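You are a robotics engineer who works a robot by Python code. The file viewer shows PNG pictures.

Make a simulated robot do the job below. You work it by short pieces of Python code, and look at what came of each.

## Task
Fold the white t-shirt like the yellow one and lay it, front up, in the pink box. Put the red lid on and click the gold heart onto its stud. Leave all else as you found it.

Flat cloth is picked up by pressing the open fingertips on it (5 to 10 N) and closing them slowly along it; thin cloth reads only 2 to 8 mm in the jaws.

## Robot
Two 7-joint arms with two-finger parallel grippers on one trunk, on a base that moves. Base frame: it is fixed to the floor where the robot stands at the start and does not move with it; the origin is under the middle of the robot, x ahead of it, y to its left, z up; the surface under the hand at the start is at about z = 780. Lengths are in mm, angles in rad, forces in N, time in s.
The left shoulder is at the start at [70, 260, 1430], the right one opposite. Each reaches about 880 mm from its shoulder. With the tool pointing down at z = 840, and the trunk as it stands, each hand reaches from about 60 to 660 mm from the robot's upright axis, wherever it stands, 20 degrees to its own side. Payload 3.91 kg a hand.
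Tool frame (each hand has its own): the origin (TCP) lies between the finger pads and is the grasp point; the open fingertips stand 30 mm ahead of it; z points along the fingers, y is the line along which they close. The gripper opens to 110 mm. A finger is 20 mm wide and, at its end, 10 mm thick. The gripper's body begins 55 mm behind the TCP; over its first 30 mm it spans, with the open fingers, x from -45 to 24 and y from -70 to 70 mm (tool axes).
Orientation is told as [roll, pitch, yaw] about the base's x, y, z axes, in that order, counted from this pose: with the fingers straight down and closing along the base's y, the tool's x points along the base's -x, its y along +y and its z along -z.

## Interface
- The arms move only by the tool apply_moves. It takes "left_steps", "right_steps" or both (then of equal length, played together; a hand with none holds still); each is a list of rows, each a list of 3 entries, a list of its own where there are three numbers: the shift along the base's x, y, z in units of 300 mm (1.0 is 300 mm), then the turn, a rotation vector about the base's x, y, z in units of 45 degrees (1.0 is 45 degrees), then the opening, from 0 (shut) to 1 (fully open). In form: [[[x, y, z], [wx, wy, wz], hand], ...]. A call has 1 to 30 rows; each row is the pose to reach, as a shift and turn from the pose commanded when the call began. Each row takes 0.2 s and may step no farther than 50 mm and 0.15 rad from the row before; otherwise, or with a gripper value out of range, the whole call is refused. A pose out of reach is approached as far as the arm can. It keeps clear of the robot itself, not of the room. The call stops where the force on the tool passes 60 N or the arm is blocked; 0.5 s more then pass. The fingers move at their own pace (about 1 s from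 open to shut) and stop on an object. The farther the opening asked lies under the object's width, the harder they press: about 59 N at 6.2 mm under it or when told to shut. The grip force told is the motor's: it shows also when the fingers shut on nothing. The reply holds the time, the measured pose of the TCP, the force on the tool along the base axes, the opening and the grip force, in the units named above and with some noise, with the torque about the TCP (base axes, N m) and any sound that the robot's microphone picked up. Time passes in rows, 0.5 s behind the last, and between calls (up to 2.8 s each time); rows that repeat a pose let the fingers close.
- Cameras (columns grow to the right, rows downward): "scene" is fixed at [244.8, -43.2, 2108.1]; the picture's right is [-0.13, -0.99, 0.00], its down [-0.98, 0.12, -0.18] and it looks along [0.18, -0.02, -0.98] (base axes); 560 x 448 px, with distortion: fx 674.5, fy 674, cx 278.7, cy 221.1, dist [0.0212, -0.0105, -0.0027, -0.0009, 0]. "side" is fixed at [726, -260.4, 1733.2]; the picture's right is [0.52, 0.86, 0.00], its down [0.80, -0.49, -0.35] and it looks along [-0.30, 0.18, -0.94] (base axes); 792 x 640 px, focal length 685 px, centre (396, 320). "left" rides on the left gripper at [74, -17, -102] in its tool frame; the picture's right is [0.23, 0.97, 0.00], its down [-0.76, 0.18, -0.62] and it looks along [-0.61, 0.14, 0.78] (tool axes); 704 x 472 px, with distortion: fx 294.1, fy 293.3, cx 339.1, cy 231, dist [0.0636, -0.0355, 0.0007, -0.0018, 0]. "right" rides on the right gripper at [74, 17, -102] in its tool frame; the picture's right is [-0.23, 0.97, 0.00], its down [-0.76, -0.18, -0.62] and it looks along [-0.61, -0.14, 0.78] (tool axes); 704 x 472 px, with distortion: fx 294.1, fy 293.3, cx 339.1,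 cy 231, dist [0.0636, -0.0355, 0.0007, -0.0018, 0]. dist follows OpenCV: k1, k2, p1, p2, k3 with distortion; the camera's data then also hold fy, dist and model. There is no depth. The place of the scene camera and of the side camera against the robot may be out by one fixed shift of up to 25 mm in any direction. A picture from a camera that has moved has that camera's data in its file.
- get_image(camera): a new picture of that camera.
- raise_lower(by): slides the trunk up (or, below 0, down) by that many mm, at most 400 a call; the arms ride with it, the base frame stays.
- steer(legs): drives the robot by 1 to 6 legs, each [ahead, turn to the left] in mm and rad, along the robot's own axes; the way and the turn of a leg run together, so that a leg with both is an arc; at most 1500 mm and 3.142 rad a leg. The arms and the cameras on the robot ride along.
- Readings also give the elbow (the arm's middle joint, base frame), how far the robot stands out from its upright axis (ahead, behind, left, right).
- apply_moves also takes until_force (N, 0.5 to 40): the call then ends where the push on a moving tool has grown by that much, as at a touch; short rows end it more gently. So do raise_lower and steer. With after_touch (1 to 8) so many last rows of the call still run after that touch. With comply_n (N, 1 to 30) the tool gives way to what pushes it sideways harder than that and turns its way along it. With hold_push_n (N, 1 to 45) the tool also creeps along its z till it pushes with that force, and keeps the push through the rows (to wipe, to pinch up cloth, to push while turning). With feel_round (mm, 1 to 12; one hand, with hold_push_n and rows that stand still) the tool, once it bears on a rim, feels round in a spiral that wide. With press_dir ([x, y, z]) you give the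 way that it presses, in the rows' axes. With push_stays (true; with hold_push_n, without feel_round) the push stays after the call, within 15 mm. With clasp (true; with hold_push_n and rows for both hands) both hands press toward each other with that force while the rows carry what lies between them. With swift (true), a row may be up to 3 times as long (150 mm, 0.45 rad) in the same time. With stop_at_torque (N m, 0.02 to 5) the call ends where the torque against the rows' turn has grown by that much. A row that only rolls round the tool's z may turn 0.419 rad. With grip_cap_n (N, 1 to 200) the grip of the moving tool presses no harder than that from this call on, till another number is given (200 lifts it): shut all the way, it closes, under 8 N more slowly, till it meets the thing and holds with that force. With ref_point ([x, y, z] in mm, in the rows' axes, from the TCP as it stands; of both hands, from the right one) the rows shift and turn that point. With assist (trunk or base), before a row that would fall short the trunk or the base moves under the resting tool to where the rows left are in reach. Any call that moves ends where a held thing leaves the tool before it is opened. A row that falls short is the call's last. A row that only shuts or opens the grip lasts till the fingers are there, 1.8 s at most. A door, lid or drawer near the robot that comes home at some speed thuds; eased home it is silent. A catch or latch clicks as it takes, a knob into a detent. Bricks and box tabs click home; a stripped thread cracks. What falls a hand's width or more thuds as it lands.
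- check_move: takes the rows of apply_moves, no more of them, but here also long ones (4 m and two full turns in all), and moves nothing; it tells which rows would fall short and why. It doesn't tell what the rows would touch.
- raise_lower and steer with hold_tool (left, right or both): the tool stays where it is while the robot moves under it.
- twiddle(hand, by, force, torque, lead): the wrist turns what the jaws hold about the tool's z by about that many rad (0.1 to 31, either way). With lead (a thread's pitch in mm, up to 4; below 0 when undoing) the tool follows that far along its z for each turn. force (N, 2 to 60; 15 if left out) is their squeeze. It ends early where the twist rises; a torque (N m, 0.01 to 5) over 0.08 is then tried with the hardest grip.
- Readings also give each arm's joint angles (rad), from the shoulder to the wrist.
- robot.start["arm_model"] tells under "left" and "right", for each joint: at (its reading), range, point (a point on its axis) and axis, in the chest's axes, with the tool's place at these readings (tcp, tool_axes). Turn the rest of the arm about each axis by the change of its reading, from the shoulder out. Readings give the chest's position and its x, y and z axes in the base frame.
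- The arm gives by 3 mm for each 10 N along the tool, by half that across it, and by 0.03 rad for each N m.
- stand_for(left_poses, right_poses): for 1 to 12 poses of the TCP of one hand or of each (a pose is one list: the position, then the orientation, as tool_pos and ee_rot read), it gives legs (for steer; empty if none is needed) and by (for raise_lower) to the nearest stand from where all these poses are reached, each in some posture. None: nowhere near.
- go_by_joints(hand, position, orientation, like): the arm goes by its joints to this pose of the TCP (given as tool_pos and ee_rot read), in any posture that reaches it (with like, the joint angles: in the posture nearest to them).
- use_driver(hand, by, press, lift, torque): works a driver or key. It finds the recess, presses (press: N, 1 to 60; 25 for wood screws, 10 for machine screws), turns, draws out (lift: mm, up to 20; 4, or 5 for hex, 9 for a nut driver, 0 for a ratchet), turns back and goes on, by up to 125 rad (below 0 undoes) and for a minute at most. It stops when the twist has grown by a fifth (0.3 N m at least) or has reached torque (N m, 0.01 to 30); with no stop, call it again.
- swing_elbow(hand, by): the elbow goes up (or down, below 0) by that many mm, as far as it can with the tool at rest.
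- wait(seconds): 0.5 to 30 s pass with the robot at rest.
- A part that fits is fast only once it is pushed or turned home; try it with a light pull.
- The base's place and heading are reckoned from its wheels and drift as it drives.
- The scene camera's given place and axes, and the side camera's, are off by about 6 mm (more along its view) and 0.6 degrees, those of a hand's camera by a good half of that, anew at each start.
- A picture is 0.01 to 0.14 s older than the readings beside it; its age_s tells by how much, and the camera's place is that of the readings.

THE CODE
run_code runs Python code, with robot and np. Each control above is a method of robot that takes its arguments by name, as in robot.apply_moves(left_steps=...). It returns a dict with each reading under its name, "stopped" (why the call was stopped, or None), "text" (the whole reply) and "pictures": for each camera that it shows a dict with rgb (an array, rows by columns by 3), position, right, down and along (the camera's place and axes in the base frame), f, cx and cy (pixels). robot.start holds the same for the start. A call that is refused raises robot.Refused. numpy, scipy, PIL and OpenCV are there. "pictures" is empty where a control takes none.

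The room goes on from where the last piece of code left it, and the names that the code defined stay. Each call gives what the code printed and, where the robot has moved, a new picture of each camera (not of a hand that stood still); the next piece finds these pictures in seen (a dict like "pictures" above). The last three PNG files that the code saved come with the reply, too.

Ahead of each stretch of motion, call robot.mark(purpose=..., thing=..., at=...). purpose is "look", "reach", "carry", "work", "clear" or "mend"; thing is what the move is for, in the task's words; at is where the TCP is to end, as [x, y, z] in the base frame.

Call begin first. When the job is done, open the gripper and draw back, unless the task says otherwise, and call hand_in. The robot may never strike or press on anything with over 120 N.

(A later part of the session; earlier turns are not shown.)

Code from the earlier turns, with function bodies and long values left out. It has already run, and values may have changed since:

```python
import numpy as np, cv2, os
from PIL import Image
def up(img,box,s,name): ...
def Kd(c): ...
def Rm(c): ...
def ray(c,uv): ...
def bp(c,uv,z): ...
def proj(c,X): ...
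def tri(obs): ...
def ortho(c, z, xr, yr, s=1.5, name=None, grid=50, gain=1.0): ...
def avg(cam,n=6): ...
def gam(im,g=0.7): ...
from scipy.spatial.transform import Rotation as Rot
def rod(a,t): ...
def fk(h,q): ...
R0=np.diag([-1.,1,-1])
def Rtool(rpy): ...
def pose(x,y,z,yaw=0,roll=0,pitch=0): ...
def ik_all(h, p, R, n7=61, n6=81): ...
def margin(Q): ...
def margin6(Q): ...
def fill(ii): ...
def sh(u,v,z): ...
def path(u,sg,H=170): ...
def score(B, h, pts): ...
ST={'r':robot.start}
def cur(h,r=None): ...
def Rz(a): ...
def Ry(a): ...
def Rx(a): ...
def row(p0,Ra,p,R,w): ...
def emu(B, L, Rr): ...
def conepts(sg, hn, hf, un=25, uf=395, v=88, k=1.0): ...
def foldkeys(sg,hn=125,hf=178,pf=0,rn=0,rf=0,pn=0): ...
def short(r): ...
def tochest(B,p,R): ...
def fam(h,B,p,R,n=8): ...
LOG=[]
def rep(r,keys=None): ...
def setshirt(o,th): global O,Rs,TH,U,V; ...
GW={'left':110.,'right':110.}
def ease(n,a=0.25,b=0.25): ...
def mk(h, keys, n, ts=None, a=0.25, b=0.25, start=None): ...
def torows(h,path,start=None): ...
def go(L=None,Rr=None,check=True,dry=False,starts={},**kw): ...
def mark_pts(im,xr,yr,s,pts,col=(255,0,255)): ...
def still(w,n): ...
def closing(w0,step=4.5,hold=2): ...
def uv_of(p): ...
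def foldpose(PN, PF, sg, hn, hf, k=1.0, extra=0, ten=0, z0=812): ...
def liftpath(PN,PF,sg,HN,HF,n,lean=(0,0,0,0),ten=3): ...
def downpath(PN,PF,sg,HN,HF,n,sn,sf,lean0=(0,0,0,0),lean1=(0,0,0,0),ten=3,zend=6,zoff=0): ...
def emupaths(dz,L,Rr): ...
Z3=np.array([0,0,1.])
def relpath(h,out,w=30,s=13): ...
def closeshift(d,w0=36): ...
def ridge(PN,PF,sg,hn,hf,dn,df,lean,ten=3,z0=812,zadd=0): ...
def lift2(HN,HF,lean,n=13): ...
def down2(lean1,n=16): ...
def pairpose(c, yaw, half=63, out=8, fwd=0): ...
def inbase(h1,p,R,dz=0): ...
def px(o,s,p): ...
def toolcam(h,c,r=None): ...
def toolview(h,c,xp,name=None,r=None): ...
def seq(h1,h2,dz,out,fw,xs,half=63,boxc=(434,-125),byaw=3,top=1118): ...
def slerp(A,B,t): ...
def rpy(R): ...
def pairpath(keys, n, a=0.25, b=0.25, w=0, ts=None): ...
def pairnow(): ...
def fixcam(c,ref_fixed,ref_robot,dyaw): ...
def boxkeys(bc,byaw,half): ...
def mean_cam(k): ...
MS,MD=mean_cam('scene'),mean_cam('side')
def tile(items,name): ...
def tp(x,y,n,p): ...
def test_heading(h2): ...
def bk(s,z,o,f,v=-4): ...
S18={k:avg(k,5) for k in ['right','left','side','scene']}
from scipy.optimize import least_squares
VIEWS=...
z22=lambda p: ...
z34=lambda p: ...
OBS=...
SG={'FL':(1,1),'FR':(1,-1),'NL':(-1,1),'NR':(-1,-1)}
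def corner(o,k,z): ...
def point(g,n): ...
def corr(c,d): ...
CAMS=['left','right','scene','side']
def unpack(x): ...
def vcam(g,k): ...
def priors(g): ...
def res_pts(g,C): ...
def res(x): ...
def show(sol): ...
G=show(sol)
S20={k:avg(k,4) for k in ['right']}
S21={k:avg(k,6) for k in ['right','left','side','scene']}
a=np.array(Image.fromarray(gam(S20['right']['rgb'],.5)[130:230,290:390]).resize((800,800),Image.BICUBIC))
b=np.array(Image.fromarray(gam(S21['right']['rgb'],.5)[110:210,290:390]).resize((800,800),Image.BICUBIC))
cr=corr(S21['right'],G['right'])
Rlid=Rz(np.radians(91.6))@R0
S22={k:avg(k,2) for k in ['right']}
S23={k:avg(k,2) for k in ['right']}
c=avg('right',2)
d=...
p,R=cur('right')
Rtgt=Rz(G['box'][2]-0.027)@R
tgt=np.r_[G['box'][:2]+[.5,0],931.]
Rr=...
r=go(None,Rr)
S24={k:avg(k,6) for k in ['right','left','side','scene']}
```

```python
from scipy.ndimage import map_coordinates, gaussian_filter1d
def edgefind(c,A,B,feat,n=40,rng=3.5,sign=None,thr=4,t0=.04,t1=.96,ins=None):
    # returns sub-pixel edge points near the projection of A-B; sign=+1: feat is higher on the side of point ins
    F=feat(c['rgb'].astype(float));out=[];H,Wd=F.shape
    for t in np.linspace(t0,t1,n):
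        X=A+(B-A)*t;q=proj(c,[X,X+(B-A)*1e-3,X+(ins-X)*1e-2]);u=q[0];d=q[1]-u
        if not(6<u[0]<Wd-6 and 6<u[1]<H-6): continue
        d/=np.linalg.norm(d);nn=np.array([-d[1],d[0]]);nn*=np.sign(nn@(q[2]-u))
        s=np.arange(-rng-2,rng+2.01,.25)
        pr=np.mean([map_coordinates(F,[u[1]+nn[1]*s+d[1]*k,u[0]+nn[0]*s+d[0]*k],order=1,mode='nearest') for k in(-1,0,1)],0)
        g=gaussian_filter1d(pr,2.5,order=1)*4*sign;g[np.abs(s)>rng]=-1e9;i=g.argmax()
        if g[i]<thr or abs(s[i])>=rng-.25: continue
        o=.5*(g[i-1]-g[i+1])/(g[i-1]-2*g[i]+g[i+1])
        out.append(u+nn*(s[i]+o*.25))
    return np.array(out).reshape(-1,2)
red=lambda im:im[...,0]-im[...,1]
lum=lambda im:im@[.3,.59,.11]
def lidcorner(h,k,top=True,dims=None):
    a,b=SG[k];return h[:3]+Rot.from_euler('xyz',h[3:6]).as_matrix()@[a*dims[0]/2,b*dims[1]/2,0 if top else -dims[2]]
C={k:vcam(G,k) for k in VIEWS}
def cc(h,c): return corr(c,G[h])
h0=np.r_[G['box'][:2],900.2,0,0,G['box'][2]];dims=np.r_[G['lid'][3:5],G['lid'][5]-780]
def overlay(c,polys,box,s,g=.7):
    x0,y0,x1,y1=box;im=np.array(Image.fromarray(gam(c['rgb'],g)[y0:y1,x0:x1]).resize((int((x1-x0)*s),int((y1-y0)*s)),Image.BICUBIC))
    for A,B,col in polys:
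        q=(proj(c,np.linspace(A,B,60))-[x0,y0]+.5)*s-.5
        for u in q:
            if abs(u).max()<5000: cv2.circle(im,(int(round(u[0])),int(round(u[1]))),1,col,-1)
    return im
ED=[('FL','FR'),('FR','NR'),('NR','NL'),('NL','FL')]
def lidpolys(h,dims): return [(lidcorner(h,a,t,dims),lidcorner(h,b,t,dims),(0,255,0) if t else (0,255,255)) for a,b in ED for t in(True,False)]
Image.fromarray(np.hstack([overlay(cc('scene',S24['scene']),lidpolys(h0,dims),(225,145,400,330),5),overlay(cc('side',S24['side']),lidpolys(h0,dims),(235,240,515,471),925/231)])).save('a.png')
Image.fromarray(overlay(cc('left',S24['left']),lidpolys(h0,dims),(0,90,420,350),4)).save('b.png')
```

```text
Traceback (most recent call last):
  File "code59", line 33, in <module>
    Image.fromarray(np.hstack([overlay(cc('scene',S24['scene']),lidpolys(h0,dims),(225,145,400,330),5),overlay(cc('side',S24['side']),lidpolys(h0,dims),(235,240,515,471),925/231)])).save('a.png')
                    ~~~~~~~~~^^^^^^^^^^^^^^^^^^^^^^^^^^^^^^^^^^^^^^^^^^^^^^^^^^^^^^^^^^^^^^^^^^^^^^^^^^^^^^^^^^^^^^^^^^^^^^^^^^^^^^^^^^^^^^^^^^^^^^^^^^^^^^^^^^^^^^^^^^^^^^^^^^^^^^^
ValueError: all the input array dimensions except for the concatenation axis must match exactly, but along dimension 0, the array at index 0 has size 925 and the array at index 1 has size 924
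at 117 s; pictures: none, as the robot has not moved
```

```python
VIEWS.update({'r24':('right',S24['right']),'l24':('left',S24['left']),'sc24':('scene',S24['scene']),'sd24':('side',S24['side']),'sc18':('scene',S18['scene']),'sd18':('side',S18['side'])})
FIXV=[k for k in VIEWS if VIEWS[k][0] in('scene','side')]
def unpack(x):
    g={'box':x[:6],'lid':x[6:13],'held':x[13:19]};i=19
    for k in CAMS: g[k]=x[i:i+6];i+=6
    for k in VIEWS:
        if k in FIXV: g[k]=np.zeros(6)
        else: g[k]=x[i:i+6];i+=6
    return g
def pack(g): return np.concatenate([g['box'],g['lid'],g['held']]+[g[k] for k in CAMS]+[g.get(k,np.zeros(6)) for k in VIEWS if k not in FIXV])
G['held']=h0.copy();G=unpack(pack(G))
def pt(g,n):
    if n[0]=='h': return lidcorner(g['held'],n[2:],n[1]=='t',np.r_[g['lid'][3:5],g['lid'][5]-780])
    return point(g,n)
def ctr(g,n):
    o={'b':g['box'],'l':g['lid']}.get(n[0])
    if n[0]=='h': return g['held'][:3]-[0,0,9]
    return np.array([o[0],o[1],(o[5]+780)/2])
def E(p,s): return [(p+a,p+b) for a,b in {'F':[('FL','FR')],'R':[('FR','NR')],'N':[('NR','NL')],'L':[('NL','FL')]}[s]]
SPEC={}
def add(v,*items):
    for it in items:
        for s in it[2:]: SPEC.setdefault(v,[]).extend(E(it[:2],s))
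# silhouette edges only (thing against the grey table)
add('sc','btFL','ltFR','lbNL');add('sc18','btFL','bbN');add('sd','btRNL','bbF','ltNRL');add('sd18','btRNL','bbF')
add('r13','btFL');add('l13','btF');add('r14','bbR');add('l14','bbL');add('l15','bbL','btN');add('r15','bbR','btN');add('l16','bbL');add('r16','bbR')
add('r17','bbR','btN','ltL');add('r18','ltFLN');add('l18','bbL','btN');add('l24','bbL','htN')
add('sc24','htFRL');add('sd24','htRNL');add('r24','htFN')
def gather(G,rng):
    EO=[]
    for v,eds in SPEC.items():
        c=vcam(G,v)
        for a,b in eds:
            P_=edgefind(c,pt(G,a),pt(G,b),red,n=50,rng=rng,sign=1,thr=5,ins=ctr(G,a))
            if len(P_)>=5: EO.append((v,a,b,ray_cam(c,P_)))
    return EO
def ray_cam(c,uv):
    K,d=Kd(c);p=cv2.undistortPoints(np.array(uv,float).reshape(-1,1,2),K,d).reshape(-1,2);return np.c_[p,np.ones(len(p))]
def eres(g,C,EO):
    out=[]
    for v,a,b,r_ in EO:
        c=C[v];R=Rm(c);A=R@(pt(g,a)-c['position']);B=R@(pt(g,b)-c['position']);n=np.cross(A,B);n/=np.linalg.norm(n[:2])
        n*=np.sign(n@(R@(ctr(g,a)-c['position'])));out.append(r_@n*c['f'])
    return out
HOBS=[('l24','hbNL',z34((9,276))),('l24','hbFL',z34((1261,772))),('l24','bbNL',z34((371,152))),('l24','btNL',z34((76,287))),('l24','btFL',z34((1242,755)))]
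def res2(x):
    g=unpack(x);C={k:vcam(g,k) for k in VIEWS}
    e=eres(g,C,EO)
    return np.r_[np.concatenate([a/(0.35*np.sqrt(len(a)/2)) for a in e]),np.concatenate([(proj(C[v],pt(g,n))[0]-uv)/0.7 for v,n,uv in OBS+HOBS]),priors(g),g['held'][3:5]/.006,(g['held'][2]-g['lid'][5]-102.4)/1.0]
for rng in [4,2.5]:
    EO=gather(G,rng);sol=least_squares(res2,pack(G),loss='soft_l1',f_scale=.6,x_scale='jac',max_nfev=25);G=show(sol);print('held',G['held'])
C={k:vcam(G,k) for k in VIEWS}
for (v,a,b,r_),e in zip(EO,eres(G,C,EO)): print(v,a,b,len(e),'med %.2f mad %.2f'%(np.median(e),np.median(abs(e-np.median(e)))),end=' | ')
Cov=np.linalg.inv(sol.jac.T@sol.jac)
for i,j,n in [(13,0,'dx'),(14,1,'dy'),(18,2,'dyaw')]: print(n,sol.x[i]-sol.x[j],np.sqrt(Cov[i,i]+Cov[j,j]-2*Cov[i,j]))
dims=np.r_[G['lid'][3:5],G['lid'][5]-780]
Image.fromarray(np.hstack([overlay(C['sc24'],lidpolys(G['held'],dims),(225,145,400,330),5),overlay(C['sd24'],lidpolys(G['held'],dims),(235,230,515,461),925.2/231)])).save('a.png')
Image.fromarray(overlay(C['l24'],lidpolys(G['held'],dims),(0,90,420,350),4)).save('b.png')
```

```text
box [ 443.239 -135.978    0.064  265.945  226.545  874.991] +- [2.127 2.217 0.002 0.589 0.59  0.484]
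lid [ 610.944 -397.197    0.028  273.329  234.392  799.254  811.681] +- [2.38  2.404 0.002 0.726 0.598 0.672 1.611]
left [ 1.426  2.189  1.011  0.002  0.001 -0.002] +- [2.095 1.782 1.648 0.002 0.002 0.002]
right [-4.494  1.79  -0.033 -0.004 -0.005  0.002] +- [2.213 1.783 1.592 0.002 0.002 0.002]
scene [ 17.687 -10.826 -14.764  -0.003  -0.006   0.003] +- [7.19  6.673 3.582 0.005 0.005 0.003]
side [ -6.106   4.939 -13.334  -0.009  -0.     -0.005] +- [5.187 5.121 2.672 0.005 0.005 0.002]
held [ 442.617 -136.756  901.756    0.003    0.003    0.066]
box [ 443.232 -135.953    0.064  265.943  226.531  875.   ] +- [2.125 2.22  0.002 0.589 0.59  0.484]
lid [ 610.948 -397.175    0.028  273.327  234.399  799.264  811.699] +- [2.377 2.407 0.002 0.726 0.598 0.679 1.613]
left [ 1.416  2.17   1.006  0.002  0.001 -0.002] +- [2.094 1.784 1.65  0.002 0.002 0.002]
right [-4.488  1.818 -0.026 -0.004 -0.005  0.002] +- [2.211 1.785 1.595 0.002 0.002 0.002]
scene [ 17.714 -10.84  -14.785  -0.003  -0.006   0.003] +- [7.191 6.685 3.58  0.005 0.005 0.003]
side [ -6.173   4.865 -13.354  -0.009  -0.     -0.005] +- [5.164 5.109 2.671 0.005 0.005 0.002]
held [ 442.615 -136.743  901.766    0.003    0.003    0.066]
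sc btFL btFR 50 med 0.13 mad 0.06 | sc btNL btFL 39 med -0.20 mad 0.07 | sc ltFL ltFR 50 med 0.15 mad 0.05 | sc ltFR ltNR 50 med 0.24 mad 0.07 | sc lbNR lbNL 50 med 0.34 mad 0.06 | sc lbNL lbFL 50 med 0.57 mad 0.11 | sc18 btFL btFR 50 med 0.01 mad 0.07 | sc18 btNL btFL 50 med -0.38 mad 0.07 | sc18 bbNR bbNL 50 med 0.28 mad 0.16 | sd btFR btNR 50 med 0.03 mad 0.11 | sd btNR btNL 50 med -0.01 mad 0.16 | sd btNL btFL 50 med 0.13 mad 0.09 | sd bbFL bbFR 50 med -0.12 mad 0.08 | sd ltNR ltNL 50 med -0.16 mad 0.04 | sd ltFR ltNR 38 med -0.06 mad 0.04 | sd ltNL ltFL 50 med -0.15 mad 0.03 | sd18 btFR btNR 47 med -0.04 mad 0.07 | sd18 btNR btNL 50 med -0.24 mad 0.07 | sd18 btNL btFL 50 med -0.10 mad 0.05 | sd18 bbFL bbFR 50 med -0.10 mad 0.10 | r13 btFL btFR 41 med -0.07 mad 0.15 | r13 btNL btFL 46 med 0.02 mad 0.12 | l13 btFL btFR 44 med -0.07 mad 0.08 | l14 bbNL bbFL 7 med -0.01 mad 0.06 | l15 bbNL bbFL 33 med -0.08 mad 0.07 | l15 btNR btNL 7 med -0.07 mad 0.03 | l16 bbNL bbFL 36 med -0.01 mad 0.06 | r17 bbFR bbNR 6 med -0.29 mad 0.07 | r17 btNR btNL 42 med -0.07 mad 0.16 | r17 ltNL ltFL 50 med -0.15 mad 0.06 | r18 ltFL ltFR 50 med -0.01 mad 0.05 | r18 ltNL ltFL 28 med 0.05 mad 0.10 | r18 ltNR ltNL 34 med -0.00 mad 0.06 | l18 bbNL bbFL 40 med -0.01 mad 0.06 | l18 btNR btNL 48 med -0.05 mad 0.10 | l24 bbNL bbFL 41 med 0.04 mad 0.07 | l24 htNR htNL 13 med -0.14 mad 0.09 | sc24 htFL htFR 26 med -0.01 mad 0.03 | sc24 htFR htNR 23 med -0.20 mad 0.06 | sc24 htNL htFL 50 med -0.12 mad 0.05 | sd24 htFR htNR 50 med -0.04 mad 0.04 | sd24 htNR htNL 10 med 0.11 mad 0.03 | sd24 htNL htFL 39 med 0.02 mad 0.04 | r24 htFL htFR 25 med -0.16 mad 0.12 | r24 htNR htNL 26 med -0.18 mad 0.22 | dx -0.6162617227316218 0.4451690957784391
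dy -0.7897823152664216 0.2590427693057094
dyaw 0.0026612691201937932 0.0022004748487406914
at 117 s; pictures: a.png, b.png
```

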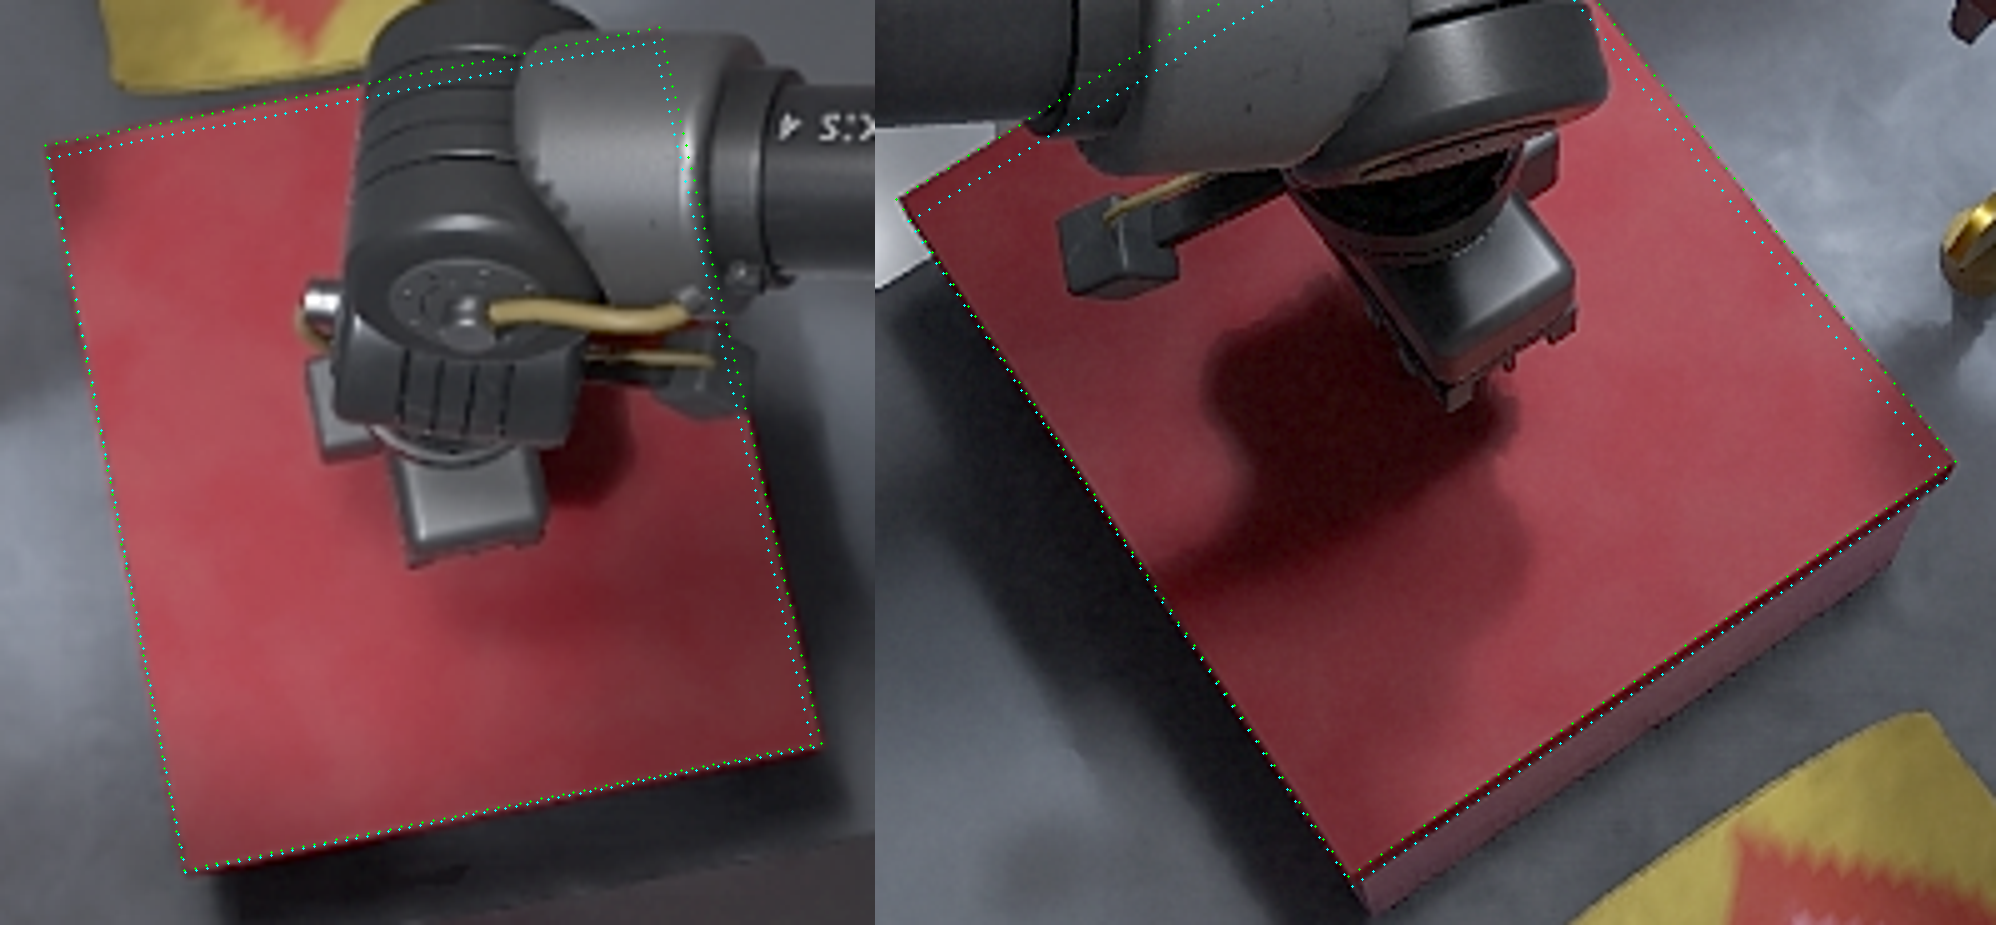

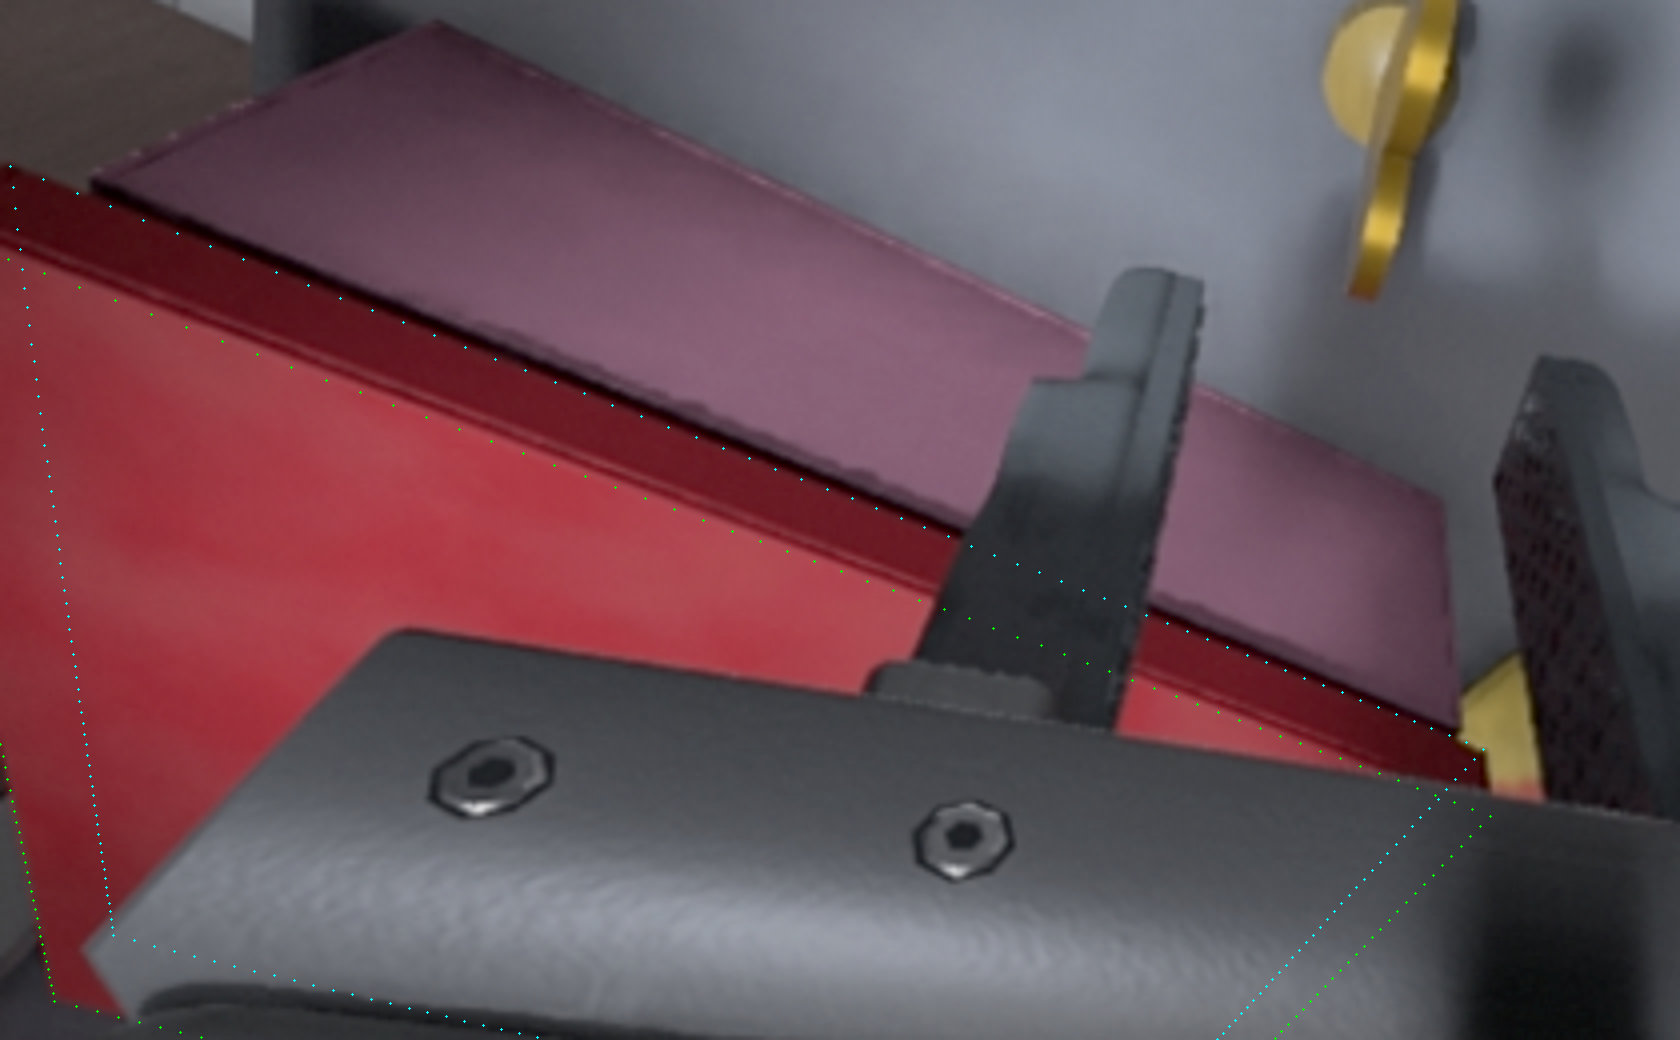

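```python
rows=[]
for i,d in enumerate([1.5,3.5]+list(np.arange(6,29,2.))):
    f=min(1,(i+1)/2);rows.append([[0.5*f/300,0.7*f/300,-float(d)/300],[0,0,-0.002*f/(np.pi/4)],0])
r=rep(robot.apply_moves(right_steps=rows,until_force=4));print(r['right_wrist_torque'])
S25={k:avg(k,4) for k in ['right','left','side','scene']}
up(gam(S25['left']['rgb'],.7),(0,50,450,330),3.4,'b.png')
```

```text
t=120.2 stopped=stopped in row 14 (right hand): the force on the tool changed by as much as was asked; the commanded pose now lies on the row's line, as far along as the tool got
 left p=[476.6, 79.9, 965.2] rot=[-0.005, -0.002, -1.225] F=[-0.1, -0.2, -0.1] w=40.2 gf=0.0
    q=[1.436, 0.23, -2.009, 1.969, -1.176, -0.297, 2.295] elb=[575.0, 273.0, 1323.0]
 right p=[441.0, -134.9, 908.0] rot=[0.003, 0.002, 1.639] F=[0.2, -0.6, 2.7] w=8.6 gf=59.4
    q=[1.288, 0.241, -1.979, 1.768, -1.155, -0.358, 1.199] elb=[408.0, -346.0, 1270.0]
 base [74.5, 71.8, -0.24] chest [72.0, 68.9, 1386.0] 
 ["right joints allow a turn about the tool's z of: [1.92, -4.363]", "stopped in row 14 (right hand): the force on the tool changed by as much as was asked; the commanded pose now lies on the row's line, as far along as the tool got"]
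[0.06, 0.09, -0.02]
at 120 s; pictures: scene, right, side, b.png
```

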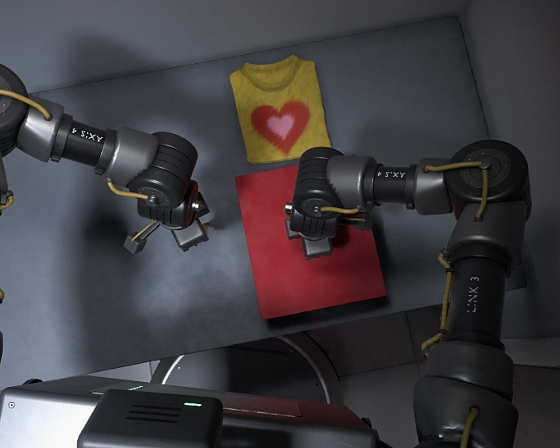

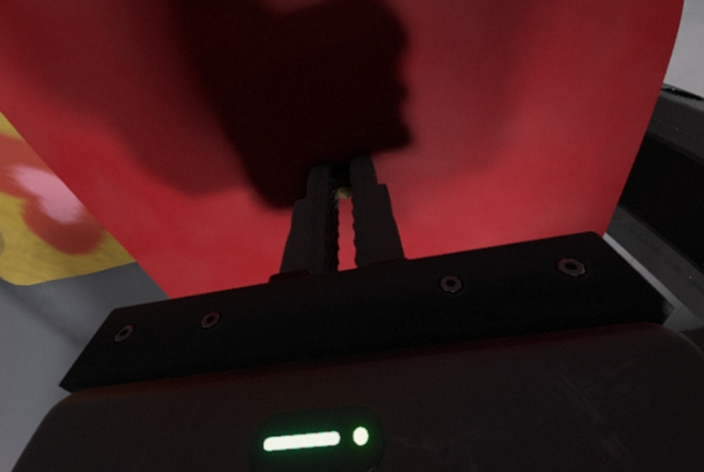

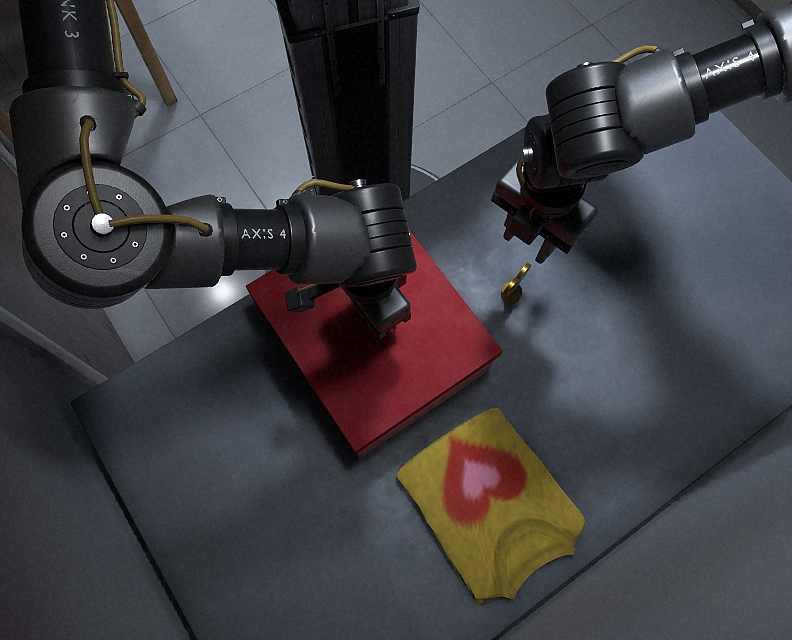

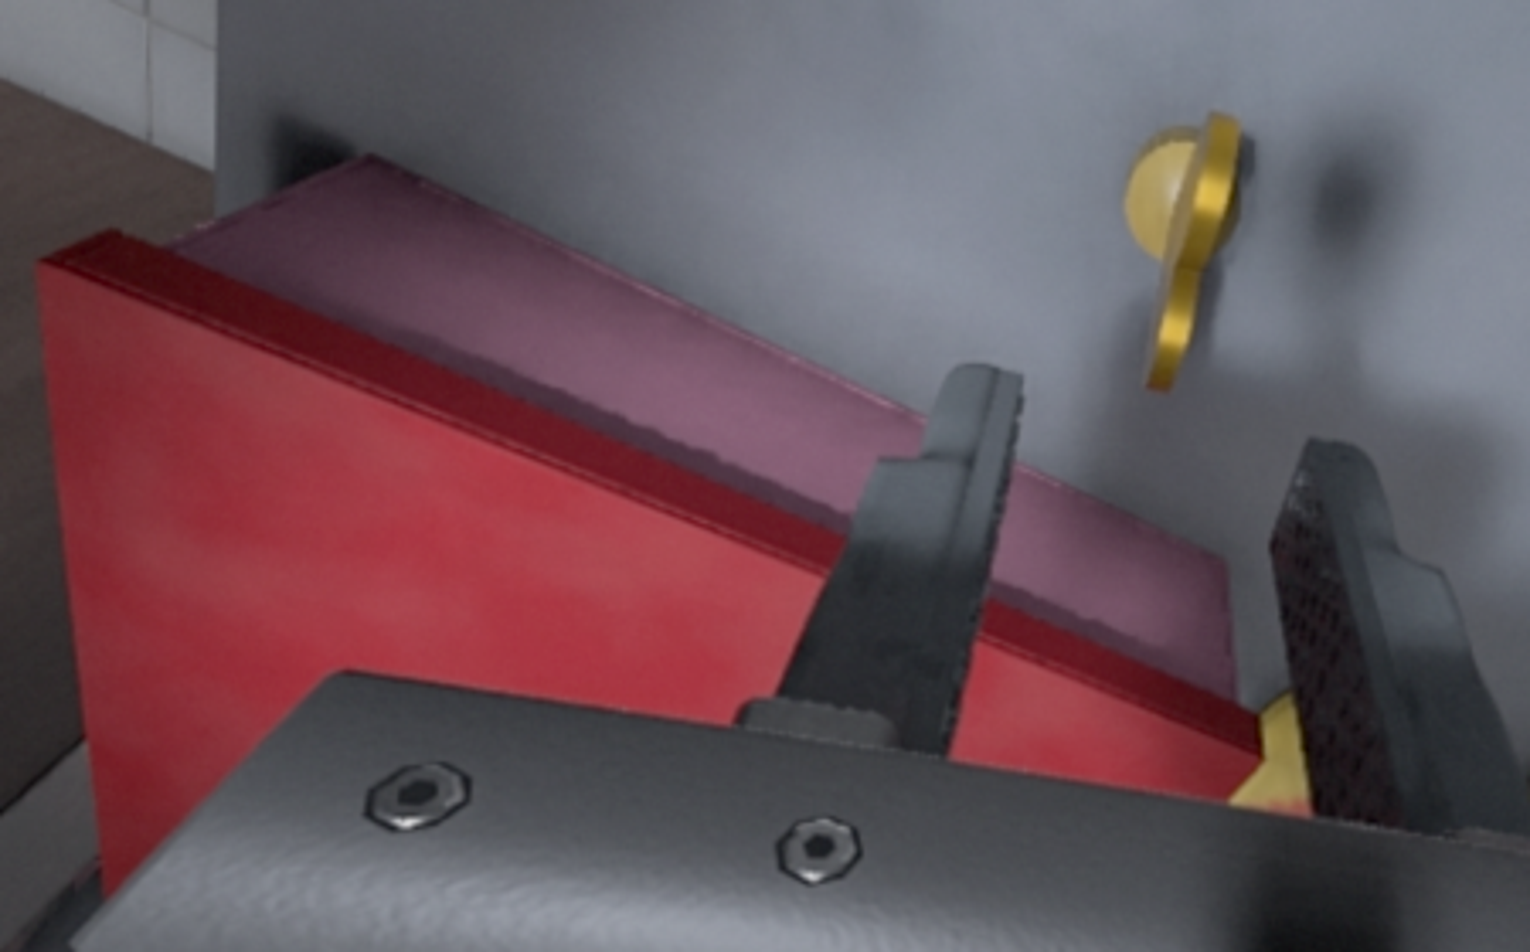

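```python
cl=vcam(G,'l24');cs=cc('scene',MS);cd=cc('side',MD)
tile([(cl,310,72,100,.8),(cs,176,212,44,.8),(cd,490,256,56,.8)],'a.png')
def gold(im): im=im.astype(float);return (im[...,0]+im[...,1])/2-im[...,2]
# outline model: round foot + heart-shaped plate
tt=np.linspace(0,2*np.pi,80);hx=16*np.sin(tt)**3/32;hy=13*np.cos(tt)-5*np.cos(2*tt)-2*np.cos(3*tt)-np.cos(4*tt);hy=(hy-hy.min())/(hy.max()-hy.min())
def heartpts(m,T=None):
    x,y,yaw,rf,hf_,wp,z0,z1,th=m;Q=Rz(yaw);o=np.array([x,y,780.])
    foot=[np.c_[rf*np.cos(tt),rf*np.sin(tt),np.full(80,z)] for z in(0,hf_)]
    pl=[np.c_[np.full(80,s*th/2),hx*wp,z0+(z1-z0)*hy] for s in(-1,1)]
    f=(lambda A:A@Q.T+o) if T is None else (lambda A:T(A@Q.T+o))
    return [f(A) for A in foot],[f(A) for A in pl]
def render(c,m,box,s=4,T=None):
    x0,y0,x1,y1=box;im=np.zeros(((y1-y0)*s,(x1-x0)*s),np.uint8);foot,pl=heartpts(m,T)
    q=lambda A:np.round(((proj(c,A)-[x0,y0]+.5)*s-.5)*16).astype(np.int32)
    cv2.fillConvexPoly(im,cv2.convexHull(q(np.vstack(foot))),255,cv2.LINE_AA,4)
    a,b=q(pl[0]),q(pl[1]);cv2.fillPoly(im,[a],255,cv2.LINE_AA,4);cv2.fillPoly(im,[b],255,cv2.LINE_AA,4)
    for i in range(79): cv2.fillConvexPoly(im,np.array([a[i],a[i+1],b[i+1],b[i]]),255,cv2.LINE_AA,4)
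    return cv2.GaussianBlur(cv2.resize(im.astype(np.float32)/255,(x1-x0,y1-y0),interpolation=cv2.INTER_AREA),(0,0),.8)
def gmask(c,box):
    x0,y0,x1,y1=box;g=gold(c['rgb'][y0:y1,x0:x1]);return np.clip((g+3)/25,0,1).astype(np.float32)
HV=[(cl,(322,72,376,170)),(cs,(176,214,218,248)),(cd,(492,256,540,310)),(vcam(G,'r13'),(495,170,535,228)),(vcam(G,'l18'),(322,72,376,170))]
HM=[gmask(c,b) for c,b in HV]
def hres(m): return np.concatenate([(render(c,m,b)-M).ravel() for (c,b),M in zip(HV,HM)])
m0=np.array([485,75,np.radians(19.3),15,17,60,15,68,6.])
sc_=np.array([1,1,.03,1,1,2,2,2,1.])
def jac(m): return np.stack([(hres(m+.4*sc_*e)-hres(m-.4*sc_*e))/(.8*sc_[i]) for i,e in enumerate(np.eye(9))],1)
s_=least_squares(hres,m0,jac,x_scale=sc_,max_nfev=25);HMD=s_.x;print(HMD,np.degrees(HMD[2]))
ims=[]
for c,b in HV[:4]:
    x0,y0,x1,y1=b;n=max(x1-x0,y1-y0);s=480/n;im=np.array(Image.fromarray(gam(c['rgb'],.8)[y0:y0+n,x0:x0+n]).resize((480,480),Image.BICUBIC))
    for A in sum(heartpts(HMD),[]):
        for u in (proj(c,A)-[x0,y0]+.5)*s-.5: cv2.circle(im,(int(u[0]),int(u[1])),1,(0,255,255),-1)
    ims.append(im)
Image.fromarray(np.hstack(ims)).save('b.png')
```

```text
[486.015  80.379   0.356  14.639  18.839  61.678  42.677  70.188   7.013] 20.42500510338469
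at 120 s; pictures: a.png, b.png
```

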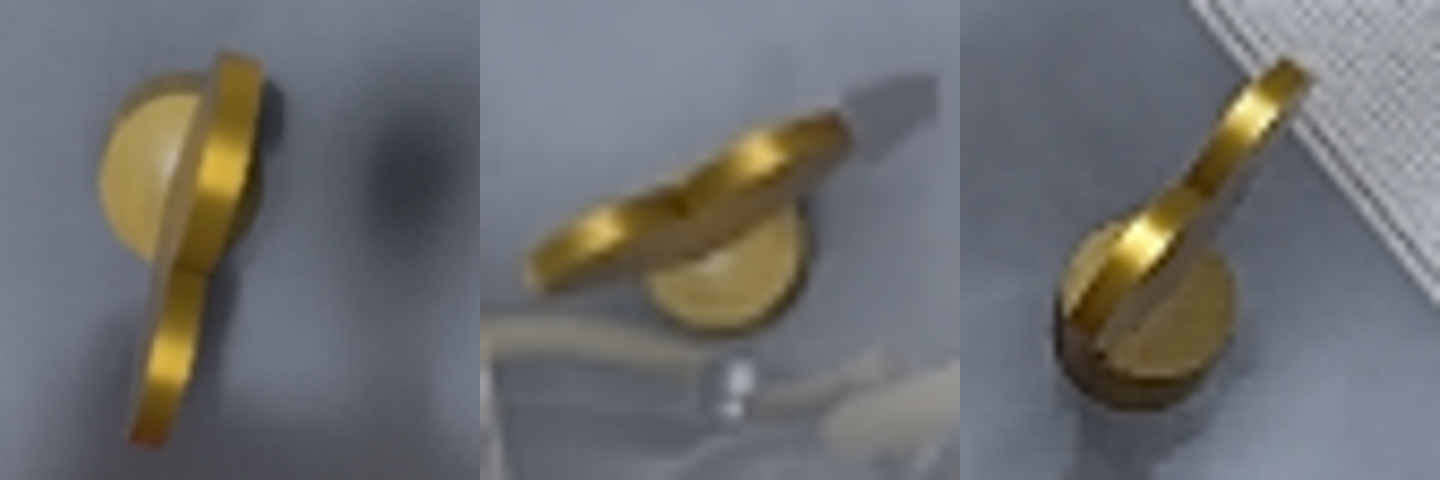

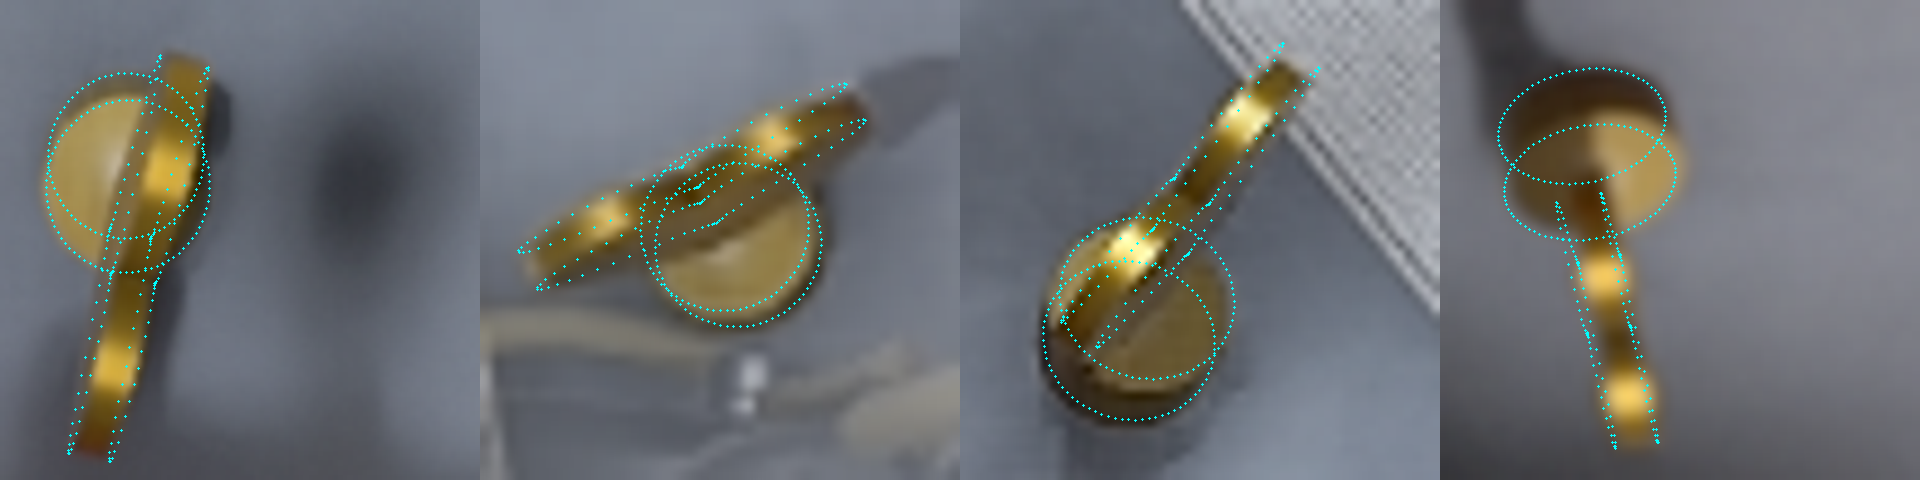

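```python
robot.mark(purpose='work',thing='red lid, press home',at=[441.,-135.,907.])
r=rep(robot.apply_moves(right_steps=still(0,5),hold_push_n=12));print(r['right_wrist_torque'])
assert r['right_tool_pos'][2]<909
p,R=cur('right');STUD_R=p.copy();GW['right']=30
Rr=[(p+Z3*1,R,30),(p+Z3*2.5,R,30),(p+Z3*5,R,30),(p+Z3*14,R,30)]
Rr+=mk('right',[(p+[0,-8,45],R,34),(p+[2,-80,85],R,45),(np.array([445.,-340,1005]),R,60)],11,a=.05,b=.35,start=(p+Z3*14,R))
Rheart=Rz(np.radians(-69.6))@R0
L=mk('left',[(np.array([483.,81.,915]),Rheart,32),(np.array([484.,81.3,868]),Rheart,30)],15,a=.4,b=.4)
robot.mark(purpose='reach',thing='gold heart',at=[484.,81.3,829.])
r=go(L,Rr)
S26={k:avg(k,5) for k in ['right','left','side','scene']};R26=ST['r']
c=cc('left',S26['left']);im=np.array(Image.fromarray(gam(c['rgb'],.8)[90:290,240:440]).resize((1000,1000),Image.BICUBIC))
for A in heartpts(HMD*[1,1,1,1,0,1,1,1,1]+[0,0,0,0,16,0,0,0,0])[0]:
    for u in (proj(c,A)-[240,90]+.5)*5-.5: cv2.circle(im,(int(u[0]),int(u[1])),1,(0,255,255),-1)
Image.fromarray(im).save('a.png')
```

```text
t=122.0 stopped=stopped in row 5 (right hand): the force on the tool passed its limit at 113 N (the readings are from after the stop); the commanded pose is now the measured one
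 left p=[476.1, 80.0, 965.6] rot=[-0.005, -0.003, -1.225] F=[-0.2, -0.2, 0.0] w=40.2 gf=0.0
    q=[1.436, 0.23, -2.009, 1.97, -1.176, -0.297, 2.295] elb=[575.0, 273.0, 1323.0]
 right p=[441.1, -134.7, 908.0] rot=[0.002, 0.002, 1.639] F=[-0.2, 0.4, -0.7] w=8.6 gf=58.9
    q=[1.286, 0.239, -1.977, 1.766, -1.155, -0.358, 1.197] elb=[408.0, -346.0, 1270.0]
 base [74.5, 71.8, -0.24] chest [71.4, 69.1, 1386.0] 
 ["right joints allow a turn about the tool's z of: [1.92, -4.363]", 'stops so far: 1, the hardest at 113 N', 'stopped in row 5 (right hand): the force on the tool passed its limit at 113 N (the readings are from after the stop); the commanded pose is now the measured one']
[-0.04, -0.04, 0.0]
t=125.3 stopped=None
 left p=[484.2, 81.1, 867.7] rot=[0.0, -0.004, -1.216] F=[0.0, -0.4, 0.1] w=30.2 gf=0.0
    q=[1.255, 0.209, -2.094, 1.705, -1.018, -0.384, 2.065] elb=[557.0, 271.0, 1254.0]
 right p=[444.7, -340.4, 1003.6] rot=[0.005, 0.004, 1.641] F=[-0.1, 0.0, 0.1] w=58.6 gf=0.1
    q=[1.517, 0.759, -1.937, 1.904, -1.206, -0.166, 0.81] elb=[305.0, -503.0, 1358.0]
 base [74.5, 71.8, -0.24] chest [71.8, 68.7, 1385.4] 
 ["left joints allow a turn about the tool's z of: [5.236, -1.047]", "right joints allow a turn about the tool's z of: [2.094, -3.84]", 'stops so far: 1, the hardest at 113 N']
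at 125 s; hardest force stop 113 N; pictures: scene, right, left, side, a.png
```

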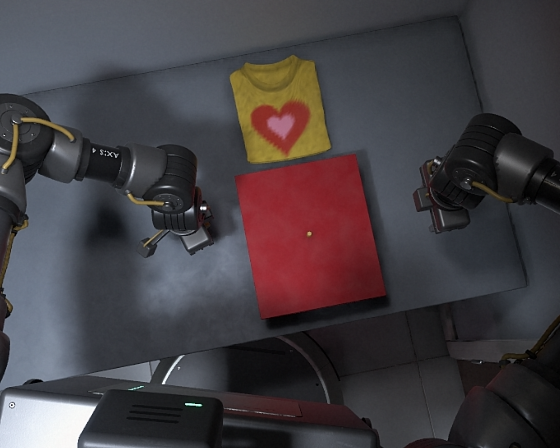

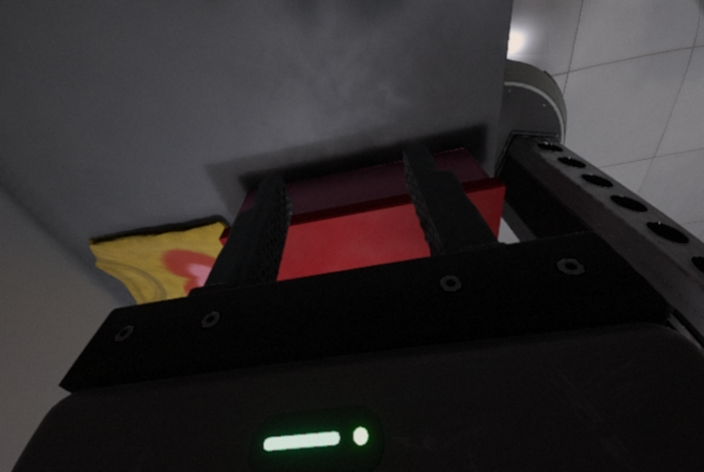

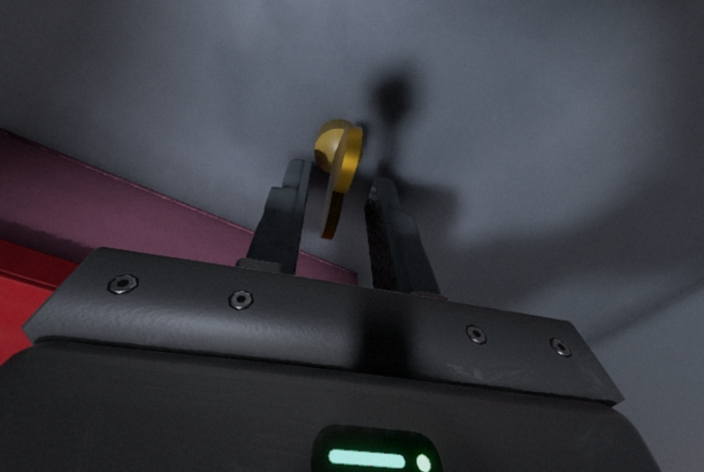

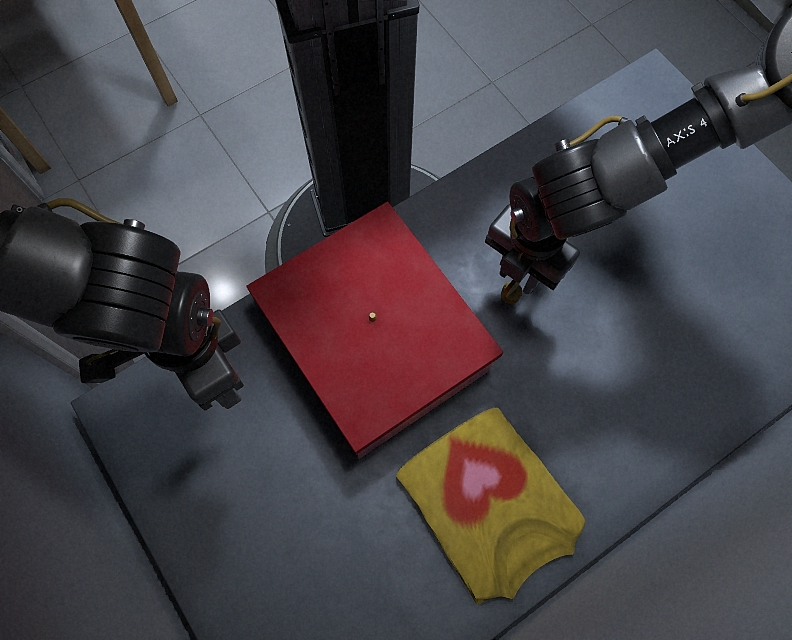

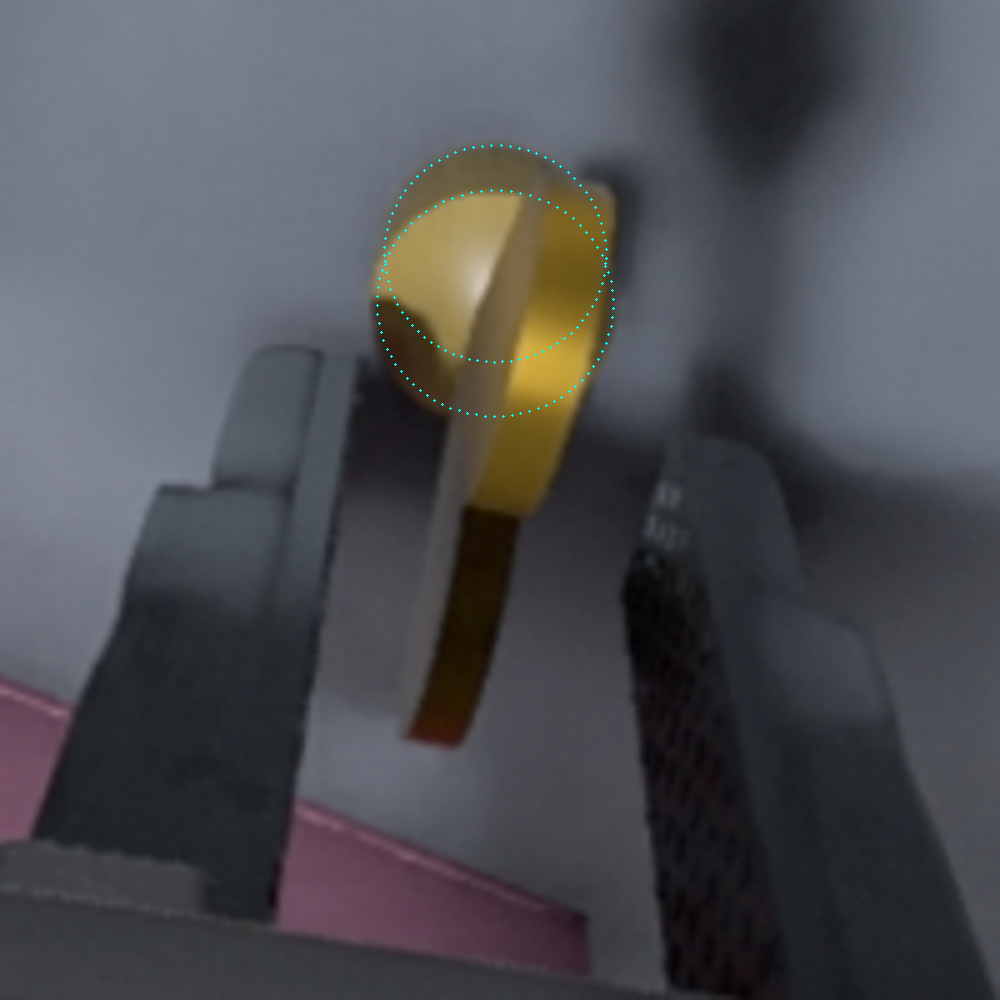

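```python
dims=np.r_[G['lid'][3:5],G['lid'][5]-780]
def fitlid(S,h0,views=('scene','side')):
    spec={'scene':'FRLN','side':'RNL'};h=h0.copy()
    for rng in (3,2):
        EO=[]
        for v in views:
            c=cc(v,S[v])
            for s in spec[v]:
                a,b=E('',s)[0];P_=edgefind(c,lidcorner(h,a,True,dims),lidcorner(h,b,True,dims),red,n=50,rng=rng,sign=1,thr=5,ins=h[:3])
                if len(P_)>5: EO.append((c,a,b,ray_cam(c,P_)))
        def f(h):
            o=[]
            for c,a,b,r_ in EO:
                R=Rm(c);n=np.cross(R@(lidcorner(h,a,True,dims)-c['position']),R@(lidcorner(h,b,True,dims)-c['position']));o.append(r_@n/np.linalg.norm(n[:2])*c['f'])
            return np.concatenate(o)
        h=least_squares(f,h,loss='soft_l1',f_scale=.2,x_scale='jac').x
    return h
hs=np.r_[G['box'][:2],878.,0,0,G['box'][2]]
print('before press',fitlid(S25,hs));H26=fitlid(S26,hs);print('now',H26,'box',G['box'])
c=cc('right',S26['right'])
Image.fromarray(overlay(c,lidpolys(hs,dims)+[(point(G,'bb'+a),point(G,'bb'+b),(255,255,0)) for a,b in ED],(200,130,530,300),5,.55)).save('a.png')
tile([(S25['side'],345,430,40,.7),(S25['side'],470,340,40,.7),(S25['scene'],225,165,24,.7),(S26['side'],345,430,40,.7),(S26['side'],470,340,40,.7),(S26['scene'],225,165,24,.7)],'b.png')
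```

```text
before press [ 441.327 -135.848  879.149   -0.009   -0.035    0.062]
now [ 442.577 -135.438  879.228   -0.002   -0.027    0.059] box [ 443.232 -135.953    0.064  265.943  226.531  875.   ]
at 125 s; pictures: a.png, b.png
```

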